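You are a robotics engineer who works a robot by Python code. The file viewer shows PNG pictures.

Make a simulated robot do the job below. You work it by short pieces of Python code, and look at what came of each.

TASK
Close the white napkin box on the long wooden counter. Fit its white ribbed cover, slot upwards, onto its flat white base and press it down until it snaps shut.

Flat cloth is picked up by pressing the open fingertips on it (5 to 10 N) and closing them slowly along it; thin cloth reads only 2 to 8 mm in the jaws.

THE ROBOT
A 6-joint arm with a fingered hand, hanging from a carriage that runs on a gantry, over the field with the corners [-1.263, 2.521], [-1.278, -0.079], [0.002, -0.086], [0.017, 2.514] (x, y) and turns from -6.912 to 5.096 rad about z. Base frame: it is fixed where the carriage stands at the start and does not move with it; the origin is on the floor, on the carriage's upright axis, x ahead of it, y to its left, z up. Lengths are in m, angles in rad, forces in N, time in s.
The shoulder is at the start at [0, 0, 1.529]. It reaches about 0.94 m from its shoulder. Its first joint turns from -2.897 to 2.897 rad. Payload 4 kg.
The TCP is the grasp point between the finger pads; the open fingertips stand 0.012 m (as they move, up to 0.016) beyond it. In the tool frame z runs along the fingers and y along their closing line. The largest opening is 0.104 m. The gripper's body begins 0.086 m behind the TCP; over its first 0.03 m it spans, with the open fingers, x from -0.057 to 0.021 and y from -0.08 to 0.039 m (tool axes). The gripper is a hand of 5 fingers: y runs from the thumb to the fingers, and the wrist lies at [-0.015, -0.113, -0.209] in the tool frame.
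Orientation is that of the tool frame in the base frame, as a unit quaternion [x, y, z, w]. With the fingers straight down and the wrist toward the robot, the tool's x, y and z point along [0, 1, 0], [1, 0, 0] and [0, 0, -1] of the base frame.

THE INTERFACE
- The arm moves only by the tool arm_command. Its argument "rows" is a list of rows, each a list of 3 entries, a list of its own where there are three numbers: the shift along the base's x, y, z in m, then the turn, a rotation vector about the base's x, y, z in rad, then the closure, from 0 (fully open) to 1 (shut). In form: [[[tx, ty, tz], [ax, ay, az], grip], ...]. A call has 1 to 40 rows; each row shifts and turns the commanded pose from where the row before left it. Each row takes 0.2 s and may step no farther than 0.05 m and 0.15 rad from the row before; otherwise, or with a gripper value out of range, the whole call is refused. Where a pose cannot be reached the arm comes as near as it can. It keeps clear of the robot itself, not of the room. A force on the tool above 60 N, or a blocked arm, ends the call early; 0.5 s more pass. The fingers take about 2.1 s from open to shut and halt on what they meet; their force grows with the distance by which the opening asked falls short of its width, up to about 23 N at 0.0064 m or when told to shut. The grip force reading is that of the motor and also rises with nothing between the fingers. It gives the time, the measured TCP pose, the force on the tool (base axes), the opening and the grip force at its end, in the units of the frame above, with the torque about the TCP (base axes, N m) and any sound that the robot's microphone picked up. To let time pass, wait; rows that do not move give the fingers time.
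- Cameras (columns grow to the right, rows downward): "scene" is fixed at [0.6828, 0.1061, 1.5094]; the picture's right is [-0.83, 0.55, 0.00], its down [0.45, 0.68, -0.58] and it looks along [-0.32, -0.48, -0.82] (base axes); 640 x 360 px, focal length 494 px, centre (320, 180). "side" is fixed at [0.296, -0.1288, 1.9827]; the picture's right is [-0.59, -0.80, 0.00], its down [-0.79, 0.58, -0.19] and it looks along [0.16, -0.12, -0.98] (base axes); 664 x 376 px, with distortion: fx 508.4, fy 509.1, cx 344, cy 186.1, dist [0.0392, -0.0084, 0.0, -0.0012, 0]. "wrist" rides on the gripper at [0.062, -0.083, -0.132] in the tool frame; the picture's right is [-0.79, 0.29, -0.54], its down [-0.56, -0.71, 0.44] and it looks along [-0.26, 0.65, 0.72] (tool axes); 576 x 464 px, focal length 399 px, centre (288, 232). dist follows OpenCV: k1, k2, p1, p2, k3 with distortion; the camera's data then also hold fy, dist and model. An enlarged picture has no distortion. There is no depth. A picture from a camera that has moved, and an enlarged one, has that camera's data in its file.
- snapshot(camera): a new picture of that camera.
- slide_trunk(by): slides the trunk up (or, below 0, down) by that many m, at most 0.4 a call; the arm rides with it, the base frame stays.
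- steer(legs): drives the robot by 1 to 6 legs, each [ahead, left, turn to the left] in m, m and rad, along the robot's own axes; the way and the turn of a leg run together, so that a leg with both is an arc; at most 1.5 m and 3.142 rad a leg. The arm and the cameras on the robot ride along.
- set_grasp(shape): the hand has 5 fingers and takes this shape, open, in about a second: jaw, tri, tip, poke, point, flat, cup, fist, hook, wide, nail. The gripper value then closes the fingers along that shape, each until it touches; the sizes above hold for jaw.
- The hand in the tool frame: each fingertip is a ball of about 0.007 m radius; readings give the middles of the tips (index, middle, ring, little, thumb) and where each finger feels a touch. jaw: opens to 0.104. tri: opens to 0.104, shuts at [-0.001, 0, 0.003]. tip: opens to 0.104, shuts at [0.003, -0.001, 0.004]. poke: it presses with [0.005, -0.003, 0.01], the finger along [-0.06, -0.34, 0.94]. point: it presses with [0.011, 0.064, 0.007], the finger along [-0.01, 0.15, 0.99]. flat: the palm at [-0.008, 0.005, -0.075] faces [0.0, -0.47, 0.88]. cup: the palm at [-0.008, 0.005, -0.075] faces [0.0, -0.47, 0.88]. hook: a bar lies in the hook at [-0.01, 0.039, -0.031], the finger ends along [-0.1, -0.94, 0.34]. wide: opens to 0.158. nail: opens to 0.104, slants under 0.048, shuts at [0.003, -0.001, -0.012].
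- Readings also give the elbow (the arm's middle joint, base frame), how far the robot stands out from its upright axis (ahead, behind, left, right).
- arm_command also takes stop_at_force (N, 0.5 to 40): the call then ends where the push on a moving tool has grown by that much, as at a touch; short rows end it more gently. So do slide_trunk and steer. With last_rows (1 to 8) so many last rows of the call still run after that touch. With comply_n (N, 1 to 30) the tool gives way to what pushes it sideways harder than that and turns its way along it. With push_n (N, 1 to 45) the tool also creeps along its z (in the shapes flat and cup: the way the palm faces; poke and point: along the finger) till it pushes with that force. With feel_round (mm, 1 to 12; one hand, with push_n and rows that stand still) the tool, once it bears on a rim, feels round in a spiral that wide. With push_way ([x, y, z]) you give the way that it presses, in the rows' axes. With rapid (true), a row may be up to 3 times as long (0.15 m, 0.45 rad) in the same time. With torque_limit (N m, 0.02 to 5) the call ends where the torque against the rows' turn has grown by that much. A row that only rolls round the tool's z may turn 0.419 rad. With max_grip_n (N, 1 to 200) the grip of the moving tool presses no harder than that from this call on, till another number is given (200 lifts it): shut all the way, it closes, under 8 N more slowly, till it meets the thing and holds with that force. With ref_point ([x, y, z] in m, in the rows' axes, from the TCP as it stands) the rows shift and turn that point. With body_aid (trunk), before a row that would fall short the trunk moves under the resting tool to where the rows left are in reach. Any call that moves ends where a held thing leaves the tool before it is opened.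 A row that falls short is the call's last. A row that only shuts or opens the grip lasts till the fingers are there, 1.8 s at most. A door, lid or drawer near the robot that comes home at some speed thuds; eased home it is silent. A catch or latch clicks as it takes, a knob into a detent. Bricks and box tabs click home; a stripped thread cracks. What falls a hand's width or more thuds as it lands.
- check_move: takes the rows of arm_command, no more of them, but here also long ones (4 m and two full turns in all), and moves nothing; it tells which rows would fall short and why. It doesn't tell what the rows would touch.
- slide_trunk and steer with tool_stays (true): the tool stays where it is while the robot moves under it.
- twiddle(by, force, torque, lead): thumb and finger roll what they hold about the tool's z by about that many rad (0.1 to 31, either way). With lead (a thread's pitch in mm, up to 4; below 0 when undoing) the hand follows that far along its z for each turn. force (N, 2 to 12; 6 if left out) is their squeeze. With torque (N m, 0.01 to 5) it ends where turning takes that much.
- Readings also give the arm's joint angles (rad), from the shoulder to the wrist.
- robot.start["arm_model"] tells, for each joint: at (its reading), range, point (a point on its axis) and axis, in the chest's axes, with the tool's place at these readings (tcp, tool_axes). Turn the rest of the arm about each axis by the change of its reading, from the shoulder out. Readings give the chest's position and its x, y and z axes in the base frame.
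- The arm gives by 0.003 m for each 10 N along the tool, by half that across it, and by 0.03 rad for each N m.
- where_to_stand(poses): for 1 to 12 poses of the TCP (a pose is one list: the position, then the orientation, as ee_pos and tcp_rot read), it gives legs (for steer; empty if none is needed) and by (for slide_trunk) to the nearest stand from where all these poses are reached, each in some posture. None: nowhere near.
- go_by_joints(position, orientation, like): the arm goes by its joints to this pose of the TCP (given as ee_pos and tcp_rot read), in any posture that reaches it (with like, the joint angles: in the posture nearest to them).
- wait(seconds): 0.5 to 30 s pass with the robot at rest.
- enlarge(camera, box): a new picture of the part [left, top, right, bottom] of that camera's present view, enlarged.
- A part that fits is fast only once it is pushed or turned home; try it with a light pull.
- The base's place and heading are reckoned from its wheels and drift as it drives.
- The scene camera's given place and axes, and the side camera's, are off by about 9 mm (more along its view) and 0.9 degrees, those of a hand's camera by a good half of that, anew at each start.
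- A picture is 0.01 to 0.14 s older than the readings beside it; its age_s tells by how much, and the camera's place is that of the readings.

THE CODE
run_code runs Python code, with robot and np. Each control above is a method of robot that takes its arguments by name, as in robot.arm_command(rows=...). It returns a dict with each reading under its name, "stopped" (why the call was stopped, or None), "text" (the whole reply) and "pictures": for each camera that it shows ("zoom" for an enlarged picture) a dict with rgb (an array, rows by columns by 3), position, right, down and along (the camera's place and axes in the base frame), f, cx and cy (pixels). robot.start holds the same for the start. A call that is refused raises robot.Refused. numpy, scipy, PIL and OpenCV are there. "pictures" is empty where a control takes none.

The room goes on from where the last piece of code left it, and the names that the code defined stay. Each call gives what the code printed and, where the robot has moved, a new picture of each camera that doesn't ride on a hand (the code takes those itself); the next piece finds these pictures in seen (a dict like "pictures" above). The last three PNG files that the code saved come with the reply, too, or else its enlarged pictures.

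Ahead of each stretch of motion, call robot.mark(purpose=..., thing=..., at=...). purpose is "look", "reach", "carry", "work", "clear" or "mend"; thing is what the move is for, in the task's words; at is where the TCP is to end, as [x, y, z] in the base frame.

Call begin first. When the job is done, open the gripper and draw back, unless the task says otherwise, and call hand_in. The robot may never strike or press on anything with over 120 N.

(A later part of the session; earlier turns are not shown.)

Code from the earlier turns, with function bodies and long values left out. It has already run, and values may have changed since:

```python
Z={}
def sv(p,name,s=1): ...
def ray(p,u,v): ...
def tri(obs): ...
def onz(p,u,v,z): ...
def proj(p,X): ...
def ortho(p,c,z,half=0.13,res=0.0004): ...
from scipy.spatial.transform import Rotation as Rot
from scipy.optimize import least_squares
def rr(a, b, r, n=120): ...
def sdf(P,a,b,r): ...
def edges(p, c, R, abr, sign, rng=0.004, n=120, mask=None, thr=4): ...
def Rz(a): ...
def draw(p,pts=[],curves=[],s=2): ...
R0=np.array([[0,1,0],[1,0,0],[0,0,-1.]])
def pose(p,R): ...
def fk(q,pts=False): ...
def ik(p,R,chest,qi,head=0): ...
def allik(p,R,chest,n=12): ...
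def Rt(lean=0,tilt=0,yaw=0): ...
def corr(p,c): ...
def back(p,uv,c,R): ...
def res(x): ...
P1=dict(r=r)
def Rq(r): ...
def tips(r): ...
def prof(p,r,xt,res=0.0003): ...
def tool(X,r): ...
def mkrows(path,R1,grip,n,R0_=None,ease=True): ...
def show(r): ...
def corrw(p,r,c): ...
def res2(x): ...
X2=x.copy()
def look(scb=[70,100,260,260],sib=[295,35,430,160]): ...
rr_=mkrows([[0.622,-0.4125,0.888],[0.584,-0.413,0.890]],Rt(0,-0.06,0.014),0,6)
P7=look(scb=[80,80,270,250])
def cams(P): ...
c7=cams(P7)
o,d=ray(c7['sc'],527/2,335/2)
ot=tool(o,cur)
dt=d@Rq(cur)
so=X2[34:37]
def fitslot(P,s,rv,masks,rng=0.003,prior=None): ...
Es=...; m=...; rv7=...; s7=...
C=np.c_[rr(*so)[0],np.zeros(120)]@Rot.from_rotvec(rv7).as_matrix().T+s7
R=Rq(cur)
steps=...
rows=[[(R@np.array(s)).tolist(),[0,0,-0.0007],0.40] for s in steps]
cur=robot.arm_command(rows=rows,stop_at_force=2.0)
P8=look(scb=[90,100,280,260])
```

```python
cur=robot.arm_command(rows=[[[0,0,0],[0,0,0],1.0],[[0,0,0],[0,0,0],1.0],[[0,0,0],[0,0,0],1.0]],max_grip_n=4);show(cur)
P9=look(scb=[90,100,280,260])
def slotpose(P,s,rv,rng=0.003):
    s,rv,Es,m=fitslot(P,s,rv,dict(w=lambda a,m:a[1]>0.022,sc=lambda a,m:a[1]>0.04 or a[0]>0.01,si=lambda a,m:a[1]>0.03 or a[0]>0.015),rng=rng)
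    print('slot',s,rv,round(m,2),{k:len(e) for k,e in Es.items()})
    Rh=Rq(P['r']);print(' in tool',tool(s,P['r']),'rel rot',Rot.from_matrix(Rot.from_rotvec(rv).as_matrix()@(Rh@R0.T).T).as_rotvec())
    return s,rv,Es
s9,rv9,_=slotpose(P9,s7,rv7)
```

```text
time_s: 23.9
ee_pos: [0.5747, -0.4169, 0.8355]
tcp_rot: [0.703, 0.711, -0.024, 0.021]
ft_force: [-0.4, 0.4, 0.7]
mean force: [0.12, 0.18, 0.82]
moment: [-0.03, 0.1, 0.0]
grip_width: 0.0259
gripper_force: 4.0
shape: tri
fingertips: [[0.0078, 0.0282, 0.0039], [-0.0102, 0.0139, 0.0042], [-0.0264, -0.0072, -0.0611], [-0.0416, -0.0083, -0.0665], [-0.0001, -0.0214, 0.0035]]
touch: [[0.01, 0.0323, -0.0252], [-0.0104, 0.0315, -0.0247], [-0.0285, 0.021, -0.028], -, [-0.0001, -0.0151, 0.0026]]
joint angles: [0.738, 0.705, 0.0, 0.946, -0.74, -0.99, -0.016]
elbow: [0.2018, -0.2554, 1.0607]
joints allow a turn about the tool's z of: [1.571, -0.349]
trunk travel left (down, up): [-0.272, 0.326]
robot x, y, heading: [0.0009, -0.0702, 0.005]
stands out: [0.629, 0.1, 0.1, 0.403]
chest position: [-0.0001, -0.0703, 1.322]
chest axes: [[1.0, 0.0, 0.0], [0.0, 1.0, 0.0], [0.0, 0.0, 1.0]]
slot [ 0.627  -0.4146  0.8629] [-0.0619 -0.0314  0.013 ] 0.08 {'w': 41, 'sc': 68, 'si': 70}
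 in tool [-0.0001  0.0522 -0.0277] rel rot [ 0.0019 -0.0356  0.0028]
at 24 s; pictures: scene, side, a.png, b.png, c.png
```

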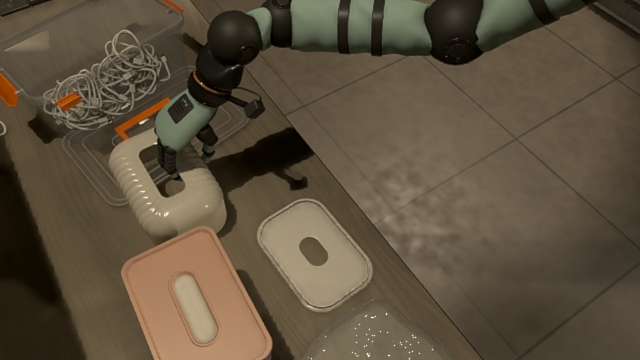

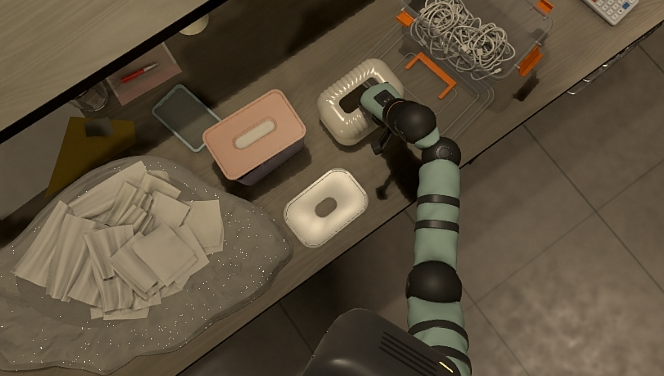

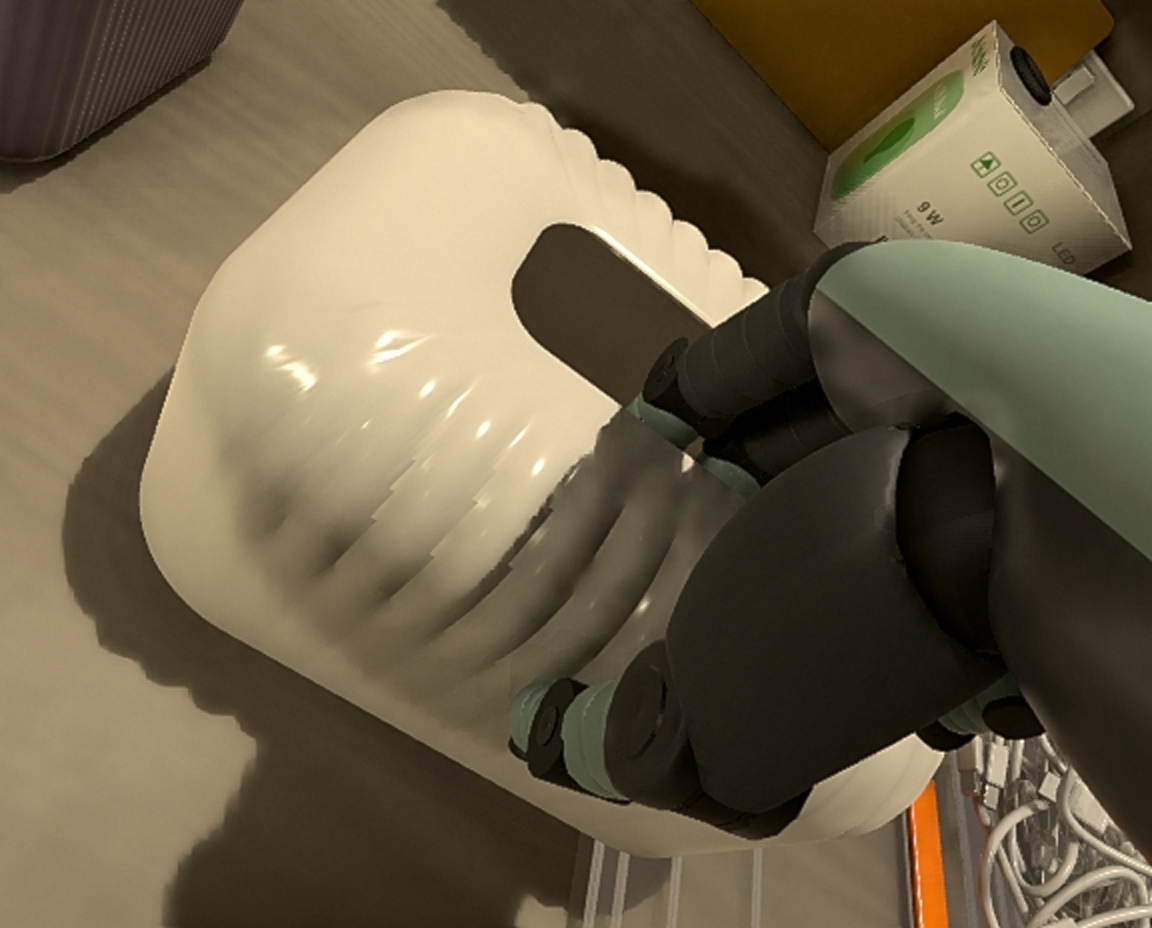

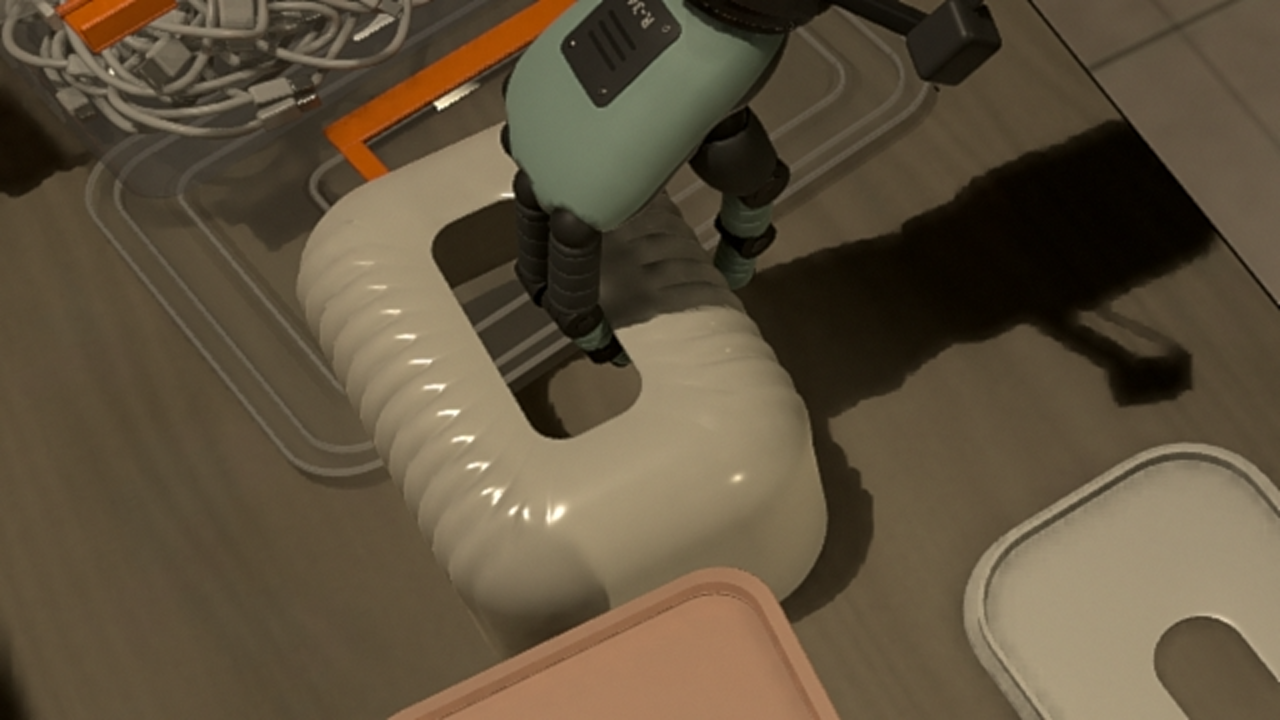

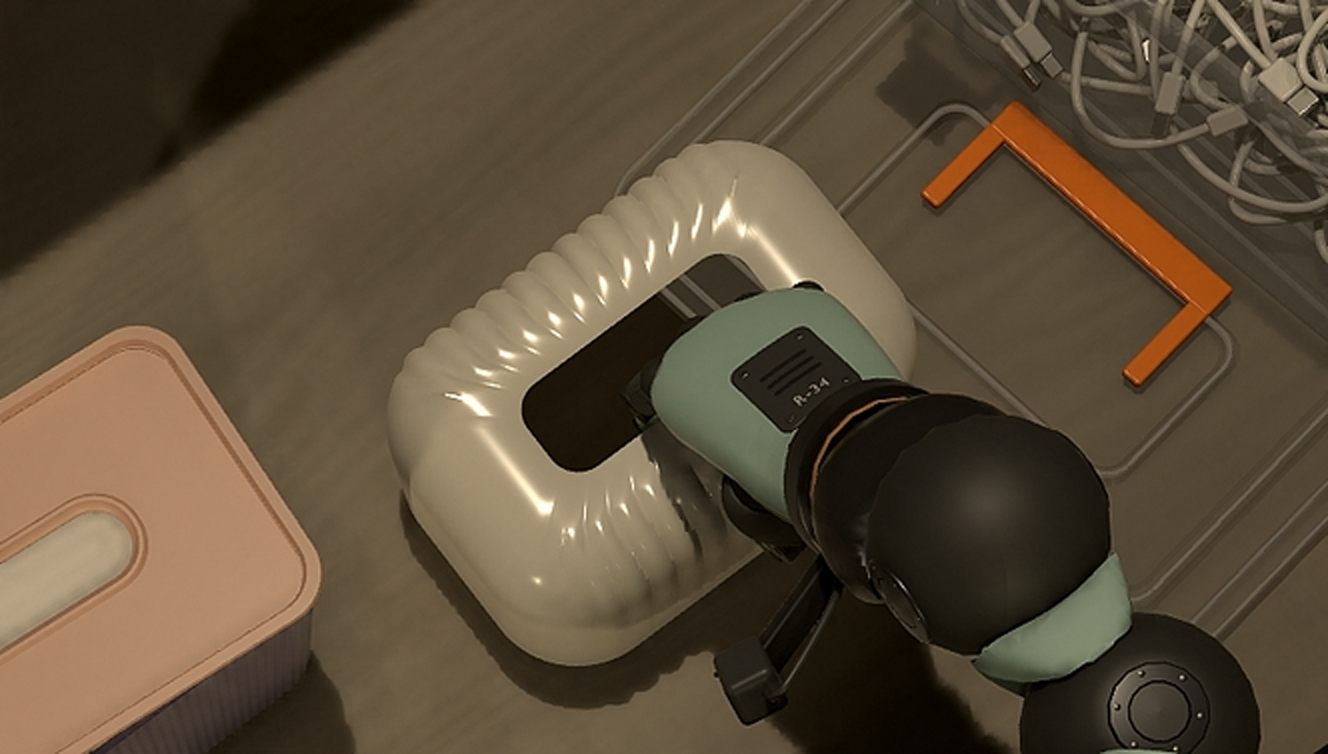

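```python
robot.mark(purpose='carry',thing='white ribbed cover',at=[0.424,-0.205,0.83])
cur=robot.arm_command(rows=[[[0,0,0.003],[0,0,0],1.0],[[0,0,0.005],[0,0,0],1.0],[[0,0,0.005],[0,0,0],1.0],[[0,0,0.003],[0,0,0],1.0],[[0,0,0],[0,0,0],1.0],[[0,0,0],[0,0,0],1.0]]);show(cur)
P10=look(scb=[90,100,280,260])
```

```text
time_s: 25.2
ee_pos: [0.5748, -0.4168, 0.8517]
tcp_rot: [0.702, 0.711, -0.025, 0.019]
ft_force: [-0.1, -0.7, -1.0]
mean force: [-0.03, 0.11, -0.59]
moment: [-0.03, 0.06, -0.01]
grip_width: 0.0259
gripper_force: 3.7
shape: tri
fingertips: [[0.0078, 0.0282, 0.0039], [-0.0102, 0.0139, 0.0042], [-0.0271, -0.0059, -0.0627], [-0.0424, -0.0096, -0.0686], [0.0003, -0.02, 0.0032]]
touch: [[0.0099, 0.0318, -0.0242], [-0.0097, 0.0317, -0.0248], -, -, [-0.0002, -0.0142, 0.0033]]
joint angles: [0.744, 0.714, 0.0, 0.983, -0.796, -1.019, 0.044]
elbow: [0.2012, -0.2521, 1.0614]
joints allow a turn about the tool's z of: [1.571, -0.349]
trunk travel left (down, up): [-0.272, 0.326]
robot x, y, heading: [0.0009, -0.0702, 0.005]
stands out: [0.629, 0.1, 0.1, 0.403]
chest position: [-0.0002, -0.0702, 1.3219]
chest axes: [[1.0, 0.0, -0.0001], [0.0, 1.0, 0.0001], [0.0001, -0.0001, 1.0]]
at 25 s; pictures: scene, side, a.png, b.png, c.png
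```

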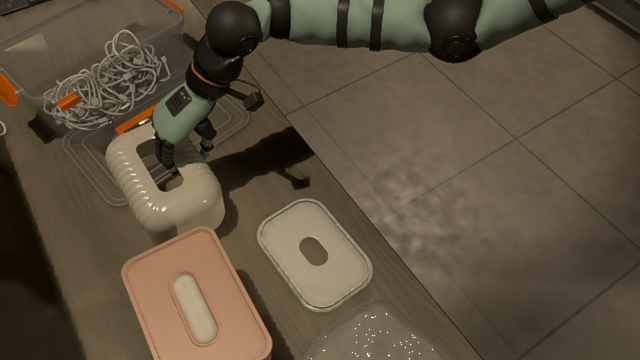

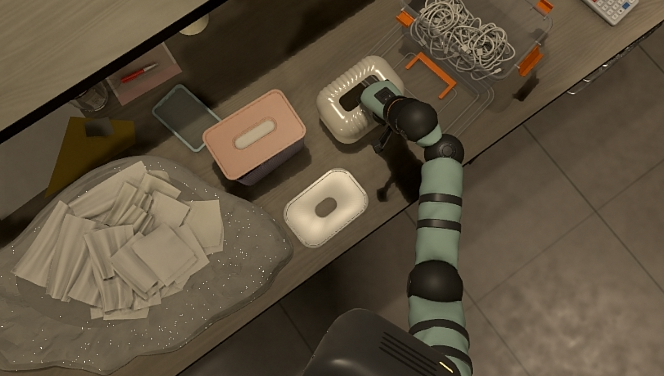

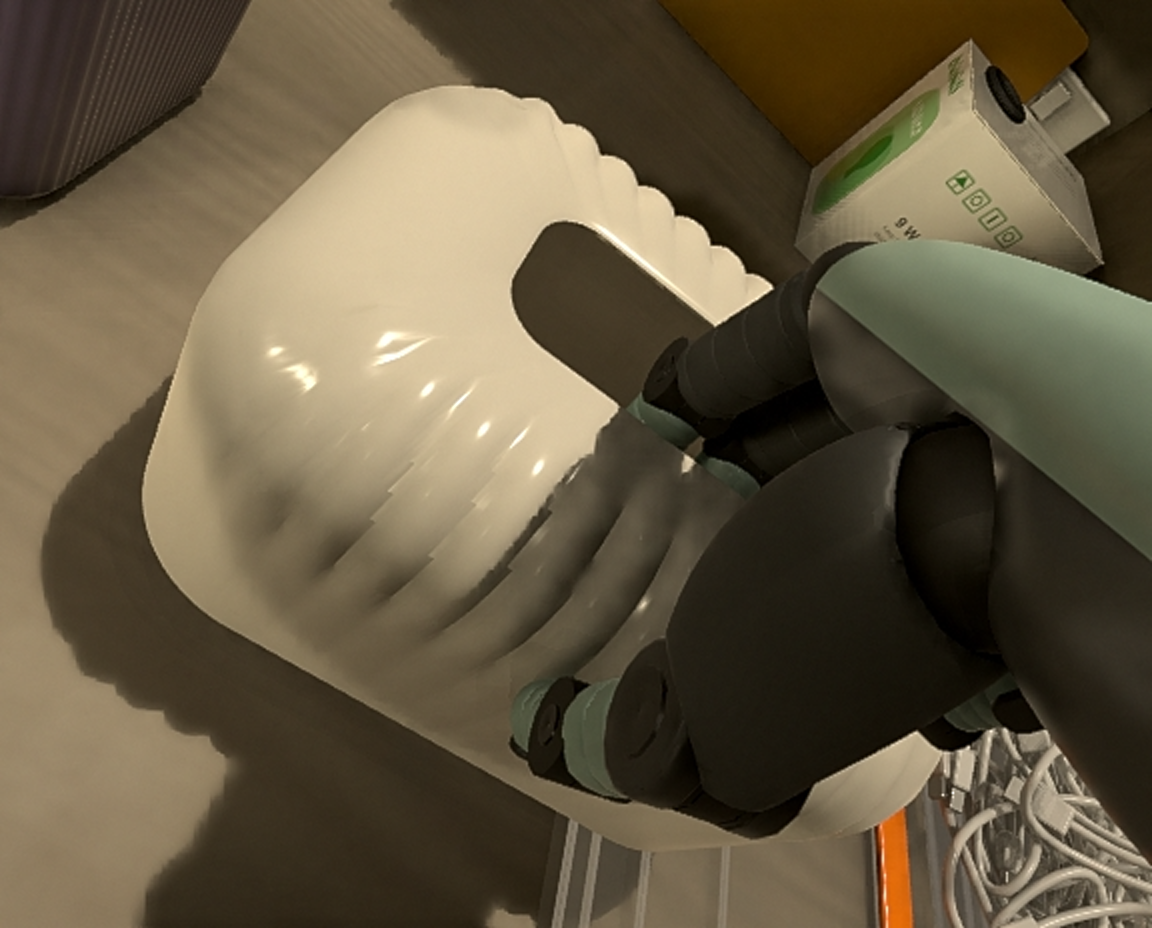

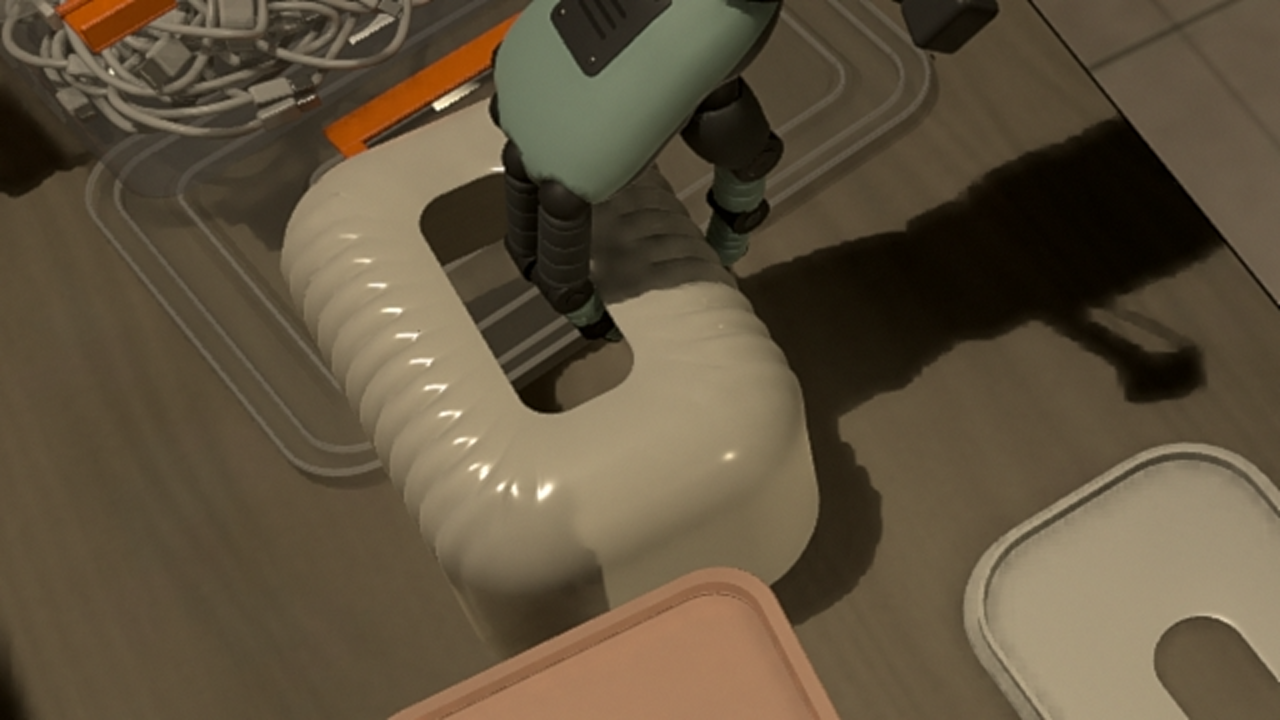

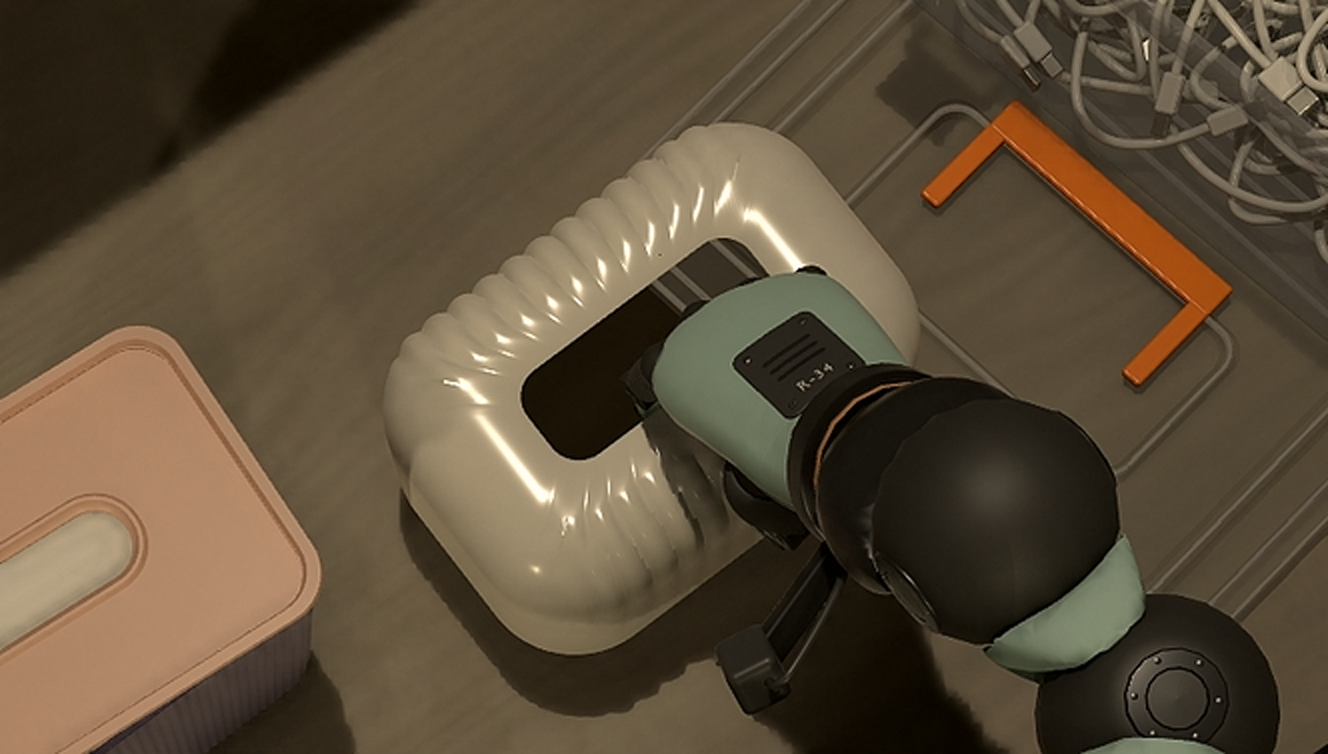

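```python
def RV(v): return Rot.from_rotvec(v).as_matrix()
def botc(s,R,h): return s-R[:,2]*h
def botcurve(s,R,h,abr): return np.c_[rr(*abr)[0],np.zeros(120)]@R.T+botc(s,R,h)
h=0.095;abr=(0.0662,0.0987,0.038)
v=[(corr(Z['si_c'],X2[:6]),X2[28:31],RV(X2[31:34])),(corr(Z['sc_c2'],X2[6:12]),X2[28:31],RV(X2[31:34])),(corrw(P1['w'],P1['r'],X2[12:18]),X2[28:31],RV(X2[31:34])),(cams(P8)['w'],s7,RV(rv7))]
ims=[draw(p,[],[botcurve(s,R,h,abr)]) for p,s,R in v]
sv(np.hstack([ims[0][:720,300:1100],ims[1][:720,400:1100]]),'a.png')
sv(np.hstack([ims[2][:,400:1000],ims[3]]),'b.png')
```

```text
at 25 s; pictures: a.png, b.png
```

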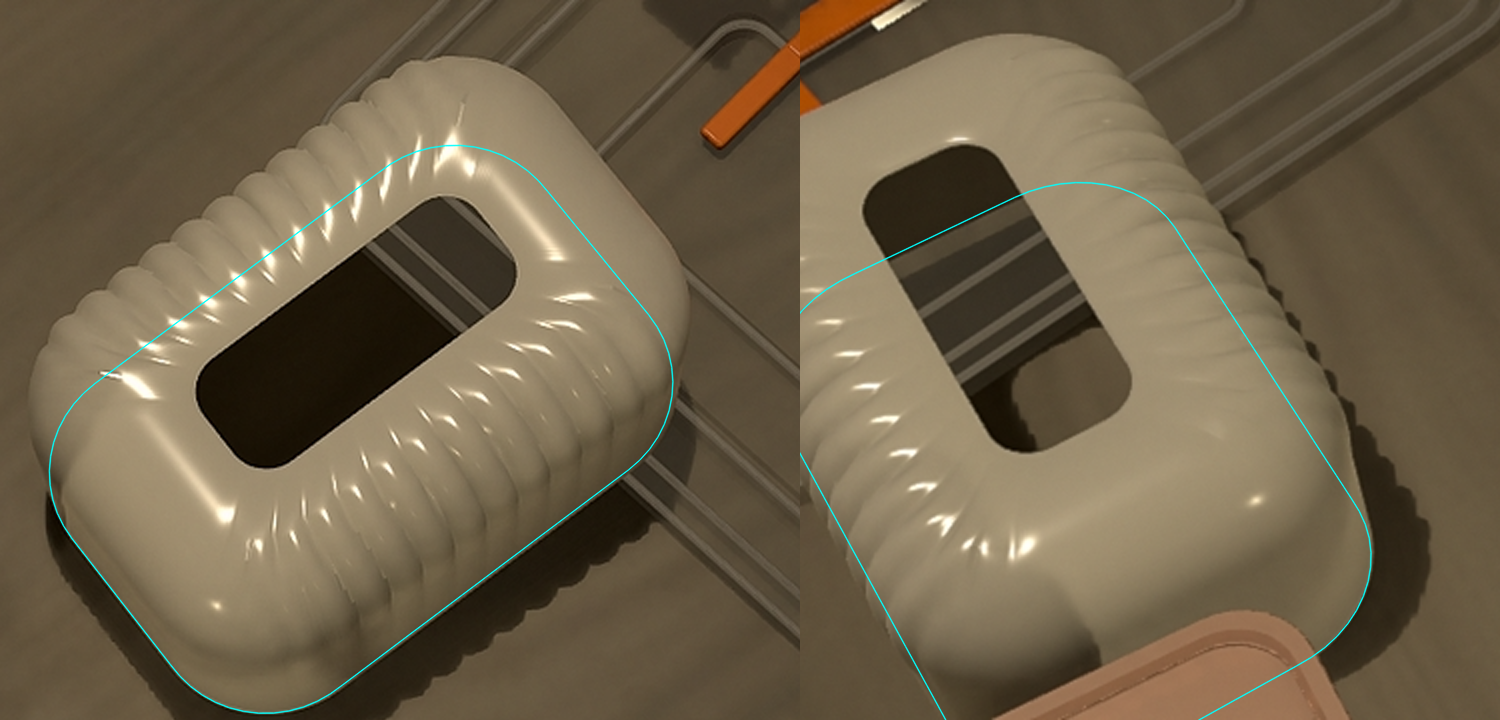

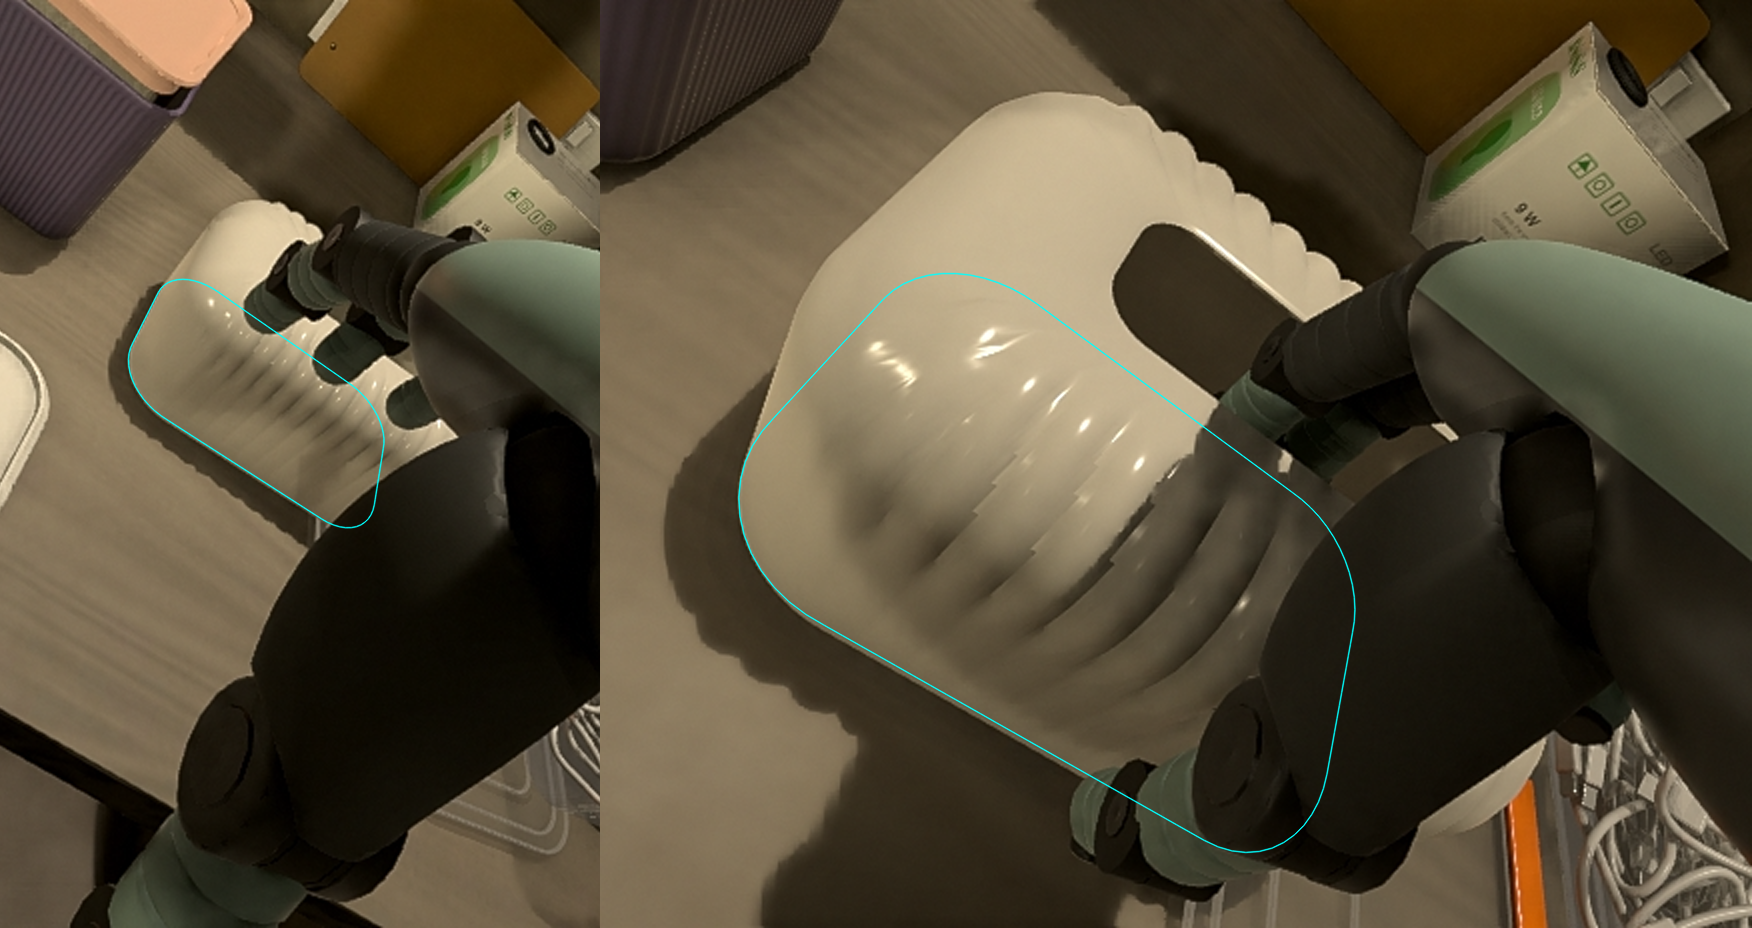

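```python
near=lambda a,m:m[0]<-0.2 and m[1]>-0.3
mk=[lambda a,m:(m[0]<-0.5 or (m[1]>0.5 and a[0]<0.02)) and a[1]>-0.07, lambda a,m:m[0]<-0.15 and m[1]>0.3, lambda a,m:(m[0]<-0.5 or (m[1]>0.5 and a[0]<0.0)) and a[1]>-0.03, lambda a,m:m[0]<-0.3 and a[1]>-0.01]
v.append((cams(P7)['w'],s7,RV(rv7)));mk.append(lambda a,m:m[0]<-0.3 and a[1]>-0.03)
EB=[edges(p,botc(s,R,h),R,abr,-1,rng=0.003,mask=m_,thr=2.5) for (p,s,R),m_ in zip(v,mk)]
print([len(e) for e in EB])
def f(x): return np.concatenate([sdf(back(p,e,botc(s,R,x[0]),R),*x[1:4])/0.0005 for (p,s,R),e in zip(v,EB)])
S=least_squares(f,[h,*abr],loss='cauchy',x_scale=0.01);print(S.x,np.median(np.abs(S.fun)),np.sqrt(np.diag(np.linalg.inv(S.jac.T@S.jac))))
HC=S.x[0];ABR=S.x[1:]
print('lowest',botcurve(s7,RV(rv7),HC,ABR)[:,2].min())
def coverpose(P,s,rv,bm=None,sm=None,rng=0.003,pic=True):
    c=cams(P)
    sm=sm or dict(w=lambda a,m:a[1]>0.022,sc=lambda a,m:a[1]>0.04 or a[0]>0.01,si=lambda a,m:a[1]>0.03 or a[0]>0.015)
    bm=bm or dict(w=lambda a,m:m[0]<-0.3 and a[1]>-0.06,si=lambda a,m:(m[0]<-0.3 or (m[1]>0.5 and a[0]<0.02)) and a[1]>0.03,sc=lambda a,m:m[0]<-0.15 and m[1]>0.3)
    for it in range(3):
        R=RV(rv);g=rng if it==0 else 0.0015
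        Es={k:edges(c[k],s,R,so,1,rng=g,mask=m,thr=3) for k,m in sm.items()}
        Eb={k:edges(c[k],botc(s,R,HC),R,ABR,-1,rng=g*1.3,mask=m,thr=2.5) for k,m in bm.items()}
        def f(x):
            R=RV(x[3:])
            return np.concatenate([sdf(back(c[k],e,x[:3],R),*so)/0.0005 for k,e in Es.items() if len(e)]+[sdf(back(c[k],e,botc(x[:3],R,HC),R),*ABR)/0.0005 for k,e in Eb.items() if len(e)])
        S=least_squares(f,np.r_[s,rv],loss='cauchy',x_scale=0.01);s,rv=S.x[:3],S.x[3:]
    R=RV(rv);Rh=Rq(P['r'])
    print('slot',s,'rv',rv,'bottom',botc(s,R,HC),'res',round(np.median(np.abs(S.fun)),2),{k:len(e) for k,e in Es.items()},{k:len(e) for k,e in Eb.items()})
    print(' in tool',tool(s,P['r']),'rel rot',Rot.from_matrix((Rh@R0.T).T@R).as_rotvec())
    if pic:
        Cs=[np.c_[rr(*so)[0],np.zeros(120)]@R.T+s,botcurve(s,R,HC,ABR)]
        for k,n in (('w','a'),('sc','b'),('si','c')): sv(draw(c[k],[e for e in (Es.get(k),Eb.get(k)) if e is not None],Cs),n+'.png')
    return s,rv
coverpose(P8,s7,rv7,pic=False)
coverpose(P9,s9,rv9,pic=False)
s10,rv10=coverpose(P10,s9+[0,0,0.0165],rv9+[0,-0.01,0])
```

```text
[48, 9, 36, 24, 28]
[0.0959 0.067  0.0989 0.0399] 0.344974121357311 [0.0002 0.0001 0.0002 0.0004]
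lowest 0.7608573195644861
slot [ 0.6281 -0.415   0.8625] rv [-0.0577 -0.0108  0.0084] bottom [ 0.6291 -0.4205  0.7668] res 0.18 {'w': 41, 'sc': 68, 'si': 70} {'w': 26, 'si': 28, 'sc': 9}
 in tool [-0.0003  0.0533 -0.027 ] rel rot [ 0.0059 -0.0121 -0.0061]
slot [ 0.627  -0.4146  0.863 ] rv [-0.0613 -0.0152  0.0124] bottom [ 0.6285 -0.4204  0.7673] res 0.22 {'w': 41, 'sc': 68, 'si': 70} {'w': 33, 'si': 28, 'sc': 9}
 in tool [-0.      0.0522 -0.0278] rel rot [ 0.0022 -0.0195  0.0005]
slot [ 0.6265 -0.414   0.8792] rv [-0.0549 -0.0559  0.0161] bottom [ 0.6319 -0.4192  0.7836] res 0.41 {'w': 41, 'sc': 68, 'si': 70} {'w': 33, 'si': 28, 'sc': 9}
 in tool [ 0.0004  0.0515 -0.028 ] rel rot [ 0.0069 -0.0645  0.0014]
at 25 s; pictures: a.png, b.png, c.png
```

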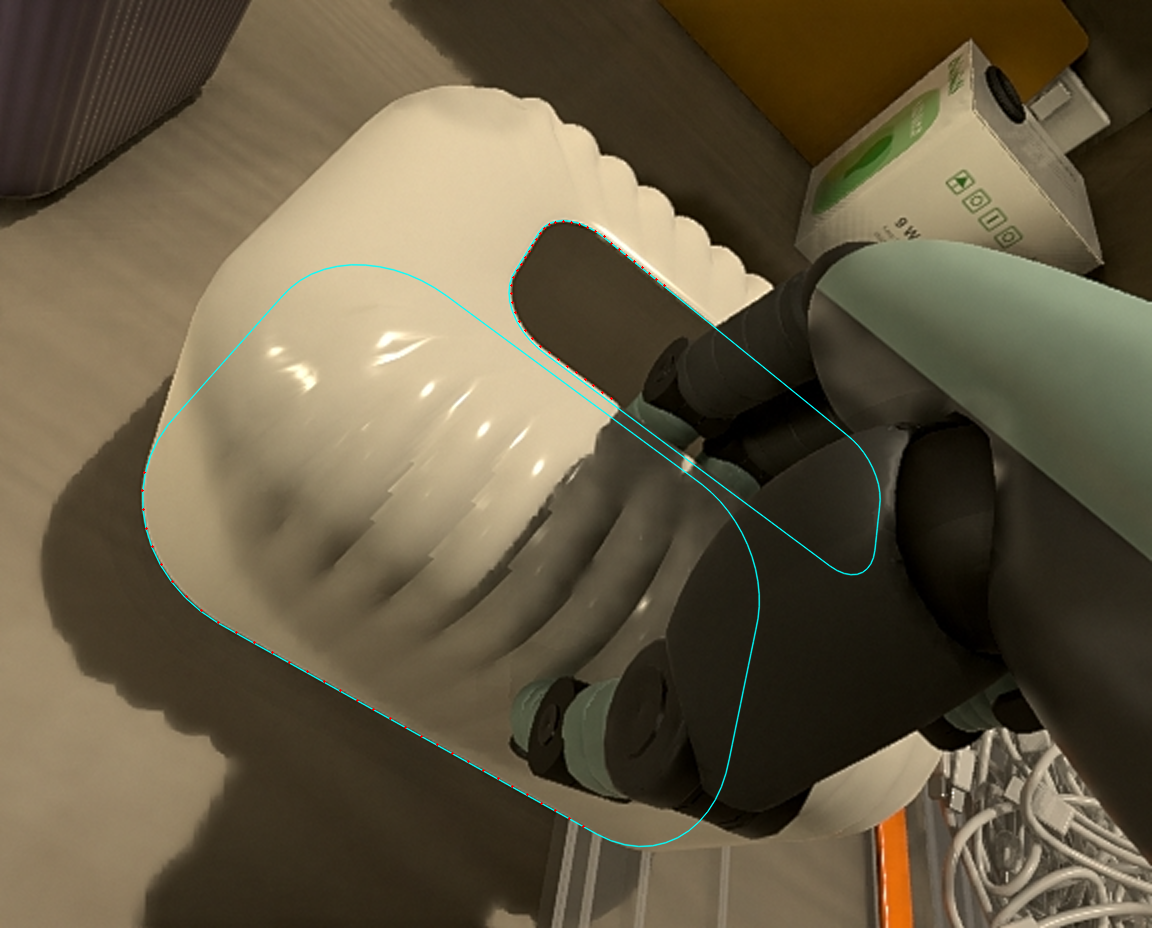

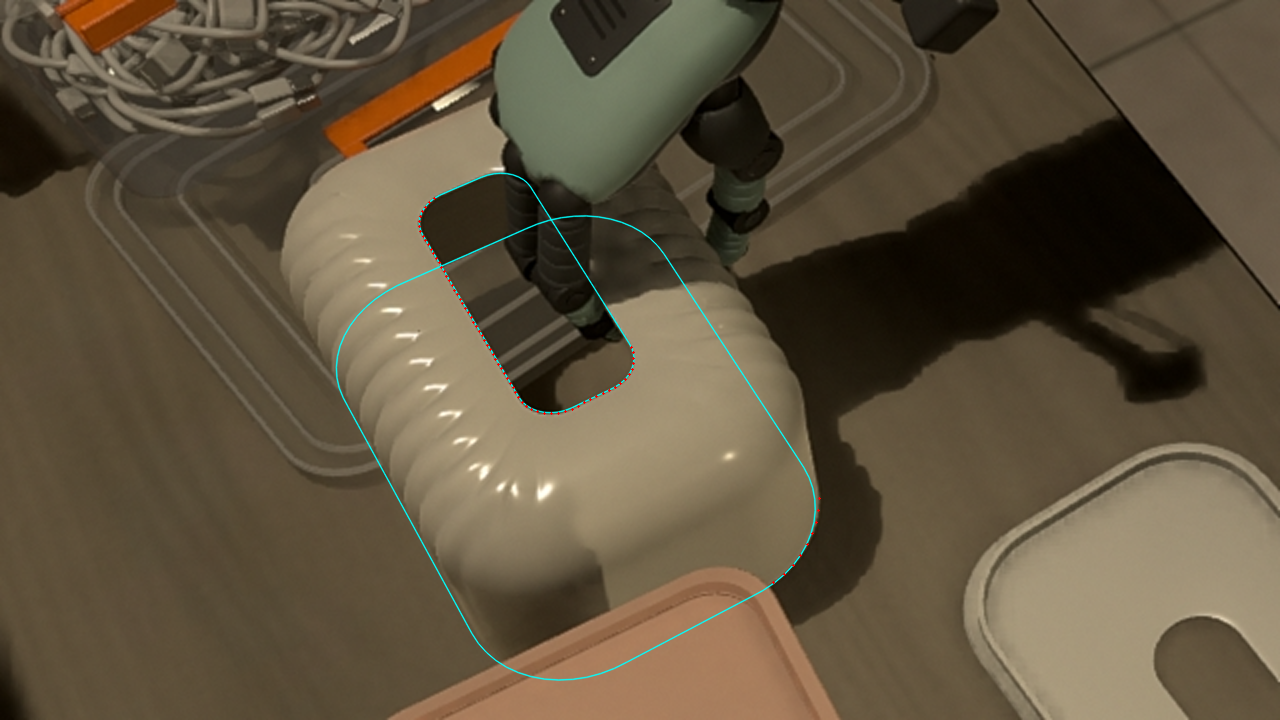

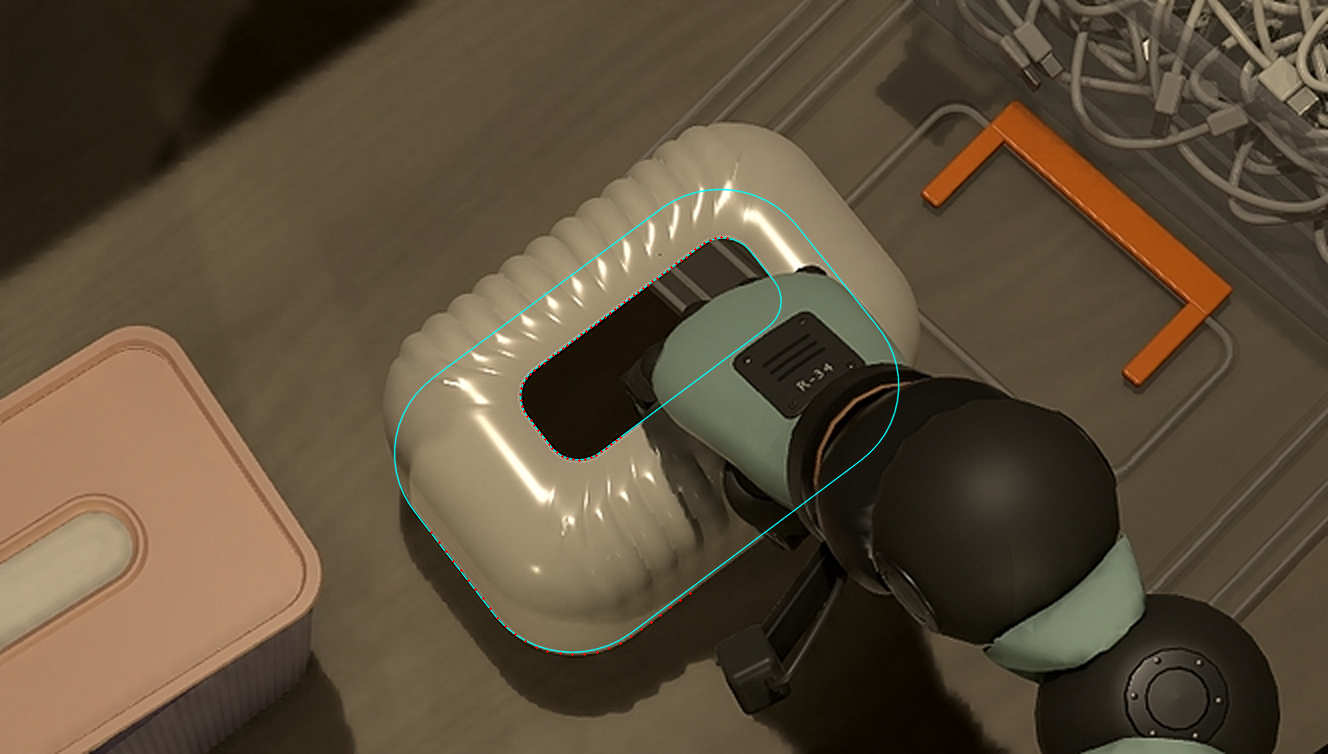

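```python
def goal(P,s,rv,bot,Rc):
    # hand pose that brings the cover's bottom centre to bot with orientation Rc
    D=Rc@RV(rv).T
    return np.array(bot)+D@(np.array(P['r']['ee_pos'])-botc(s,RV(rv),HC)),D@Rq(P['r'])
BASE=X2[18:21].copy();BY=X2[21]
pg,Rg=goal(P10,s10,rv10,[BASE[0],BASE[1]-0.001,0.783],Rz(BY))
print(pg,Rot.from_matrix(Rg@R0.T).as_rotvec())
robot.mark(purpose='carry',thing='white ribbed cover',at=(pg-[0,0,0.018]).round(4).tolist())
cur=robot.slide_trunk(by=0.055);print(cur['ee_pos'],cur['stopped'],cur.get('touch'),cur['gripper_force'])
if not cur['stopped']:
    rows=mkrows([[0.43,-0.415,0.90],[0.42,-0.31,0.885],pg],Rg,1.0,17)
    c=robot.check_move(rows=rows);print(c['text'])
    if 'every row is in reach' in c['text']:
        cur=robot.arm_command(rows=rows);show(cur)
        P11=look(scb=[210,120,400,320],sib=[265,135,400,260])
```

```text
[ 0.4237 -0.2064  0.8543] [-0.0083  0.0644  0.0419]
[0.575, -0.416, 0.9068] None [[0.0105, 0.0309, -0.0251], [-0.0099, 0.0309, -0.0264], None, None, [-0.0005, -0.0135, 0.0039]] 4.4
every row is in reach
fingertips at the last pose, as now bent (base frame): [[0.45, -0.198, 0.849], [0.438, -0.216, 0.85], [0.423, -0.233, 0.917], [0.421, -0.248, 0.923], [0.404, -0.208, 0.853]]
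time_s: 30.4
ee_pos: [0.4241, -0.207, 0.8552]
tcp_rot: [0.693, 0.72, -0.024, -0.016]
ft_force: [0.7, -0.5, -1.9]
moment: [0.02, 0.09, -0.03]
grip_width: 0.0244
gripper_force: 4.3
shape: tri
fingertips: [[0.0081, 0.0266, 0.0043], [-0.0102, 0.0139, 0.0042], [-0.0271, -0.0059, -0.0627], [-0.0418, -0.0077, -0.067], [0.0002, -0.0179, 0.0028]]
touch: [[0.0099, 0.0313, -0.0275], [-0.0104, 0.032, -0.0259], -, -, [0.0001, -0.0129, 0.0036]]
joint angles: [0.658, 0.138, 0.0, 1.805, -1.295, -1.199, 0.663]
elbow: [0.0685, -0.125, 1.008]
joints allow a turn about the tool's z of: [0.0, 0.0]
trunk travel left (down, up): [-0.327, 0.271]
robot x, y, heading: [0.0009, -0.0702, 0.005]
stands out: [0.48, 0.099, 0.099, 0.263]
chest position: [-0.0002, -0.0696, 1.3748]
chest axes: [[1.0, 0.0, 0.0], [0.0, 1.0, 0.0], [0.0, 0.0, 1.0]]
at 30 s; pictures: scene, side, a.png, b.png, c.png
```

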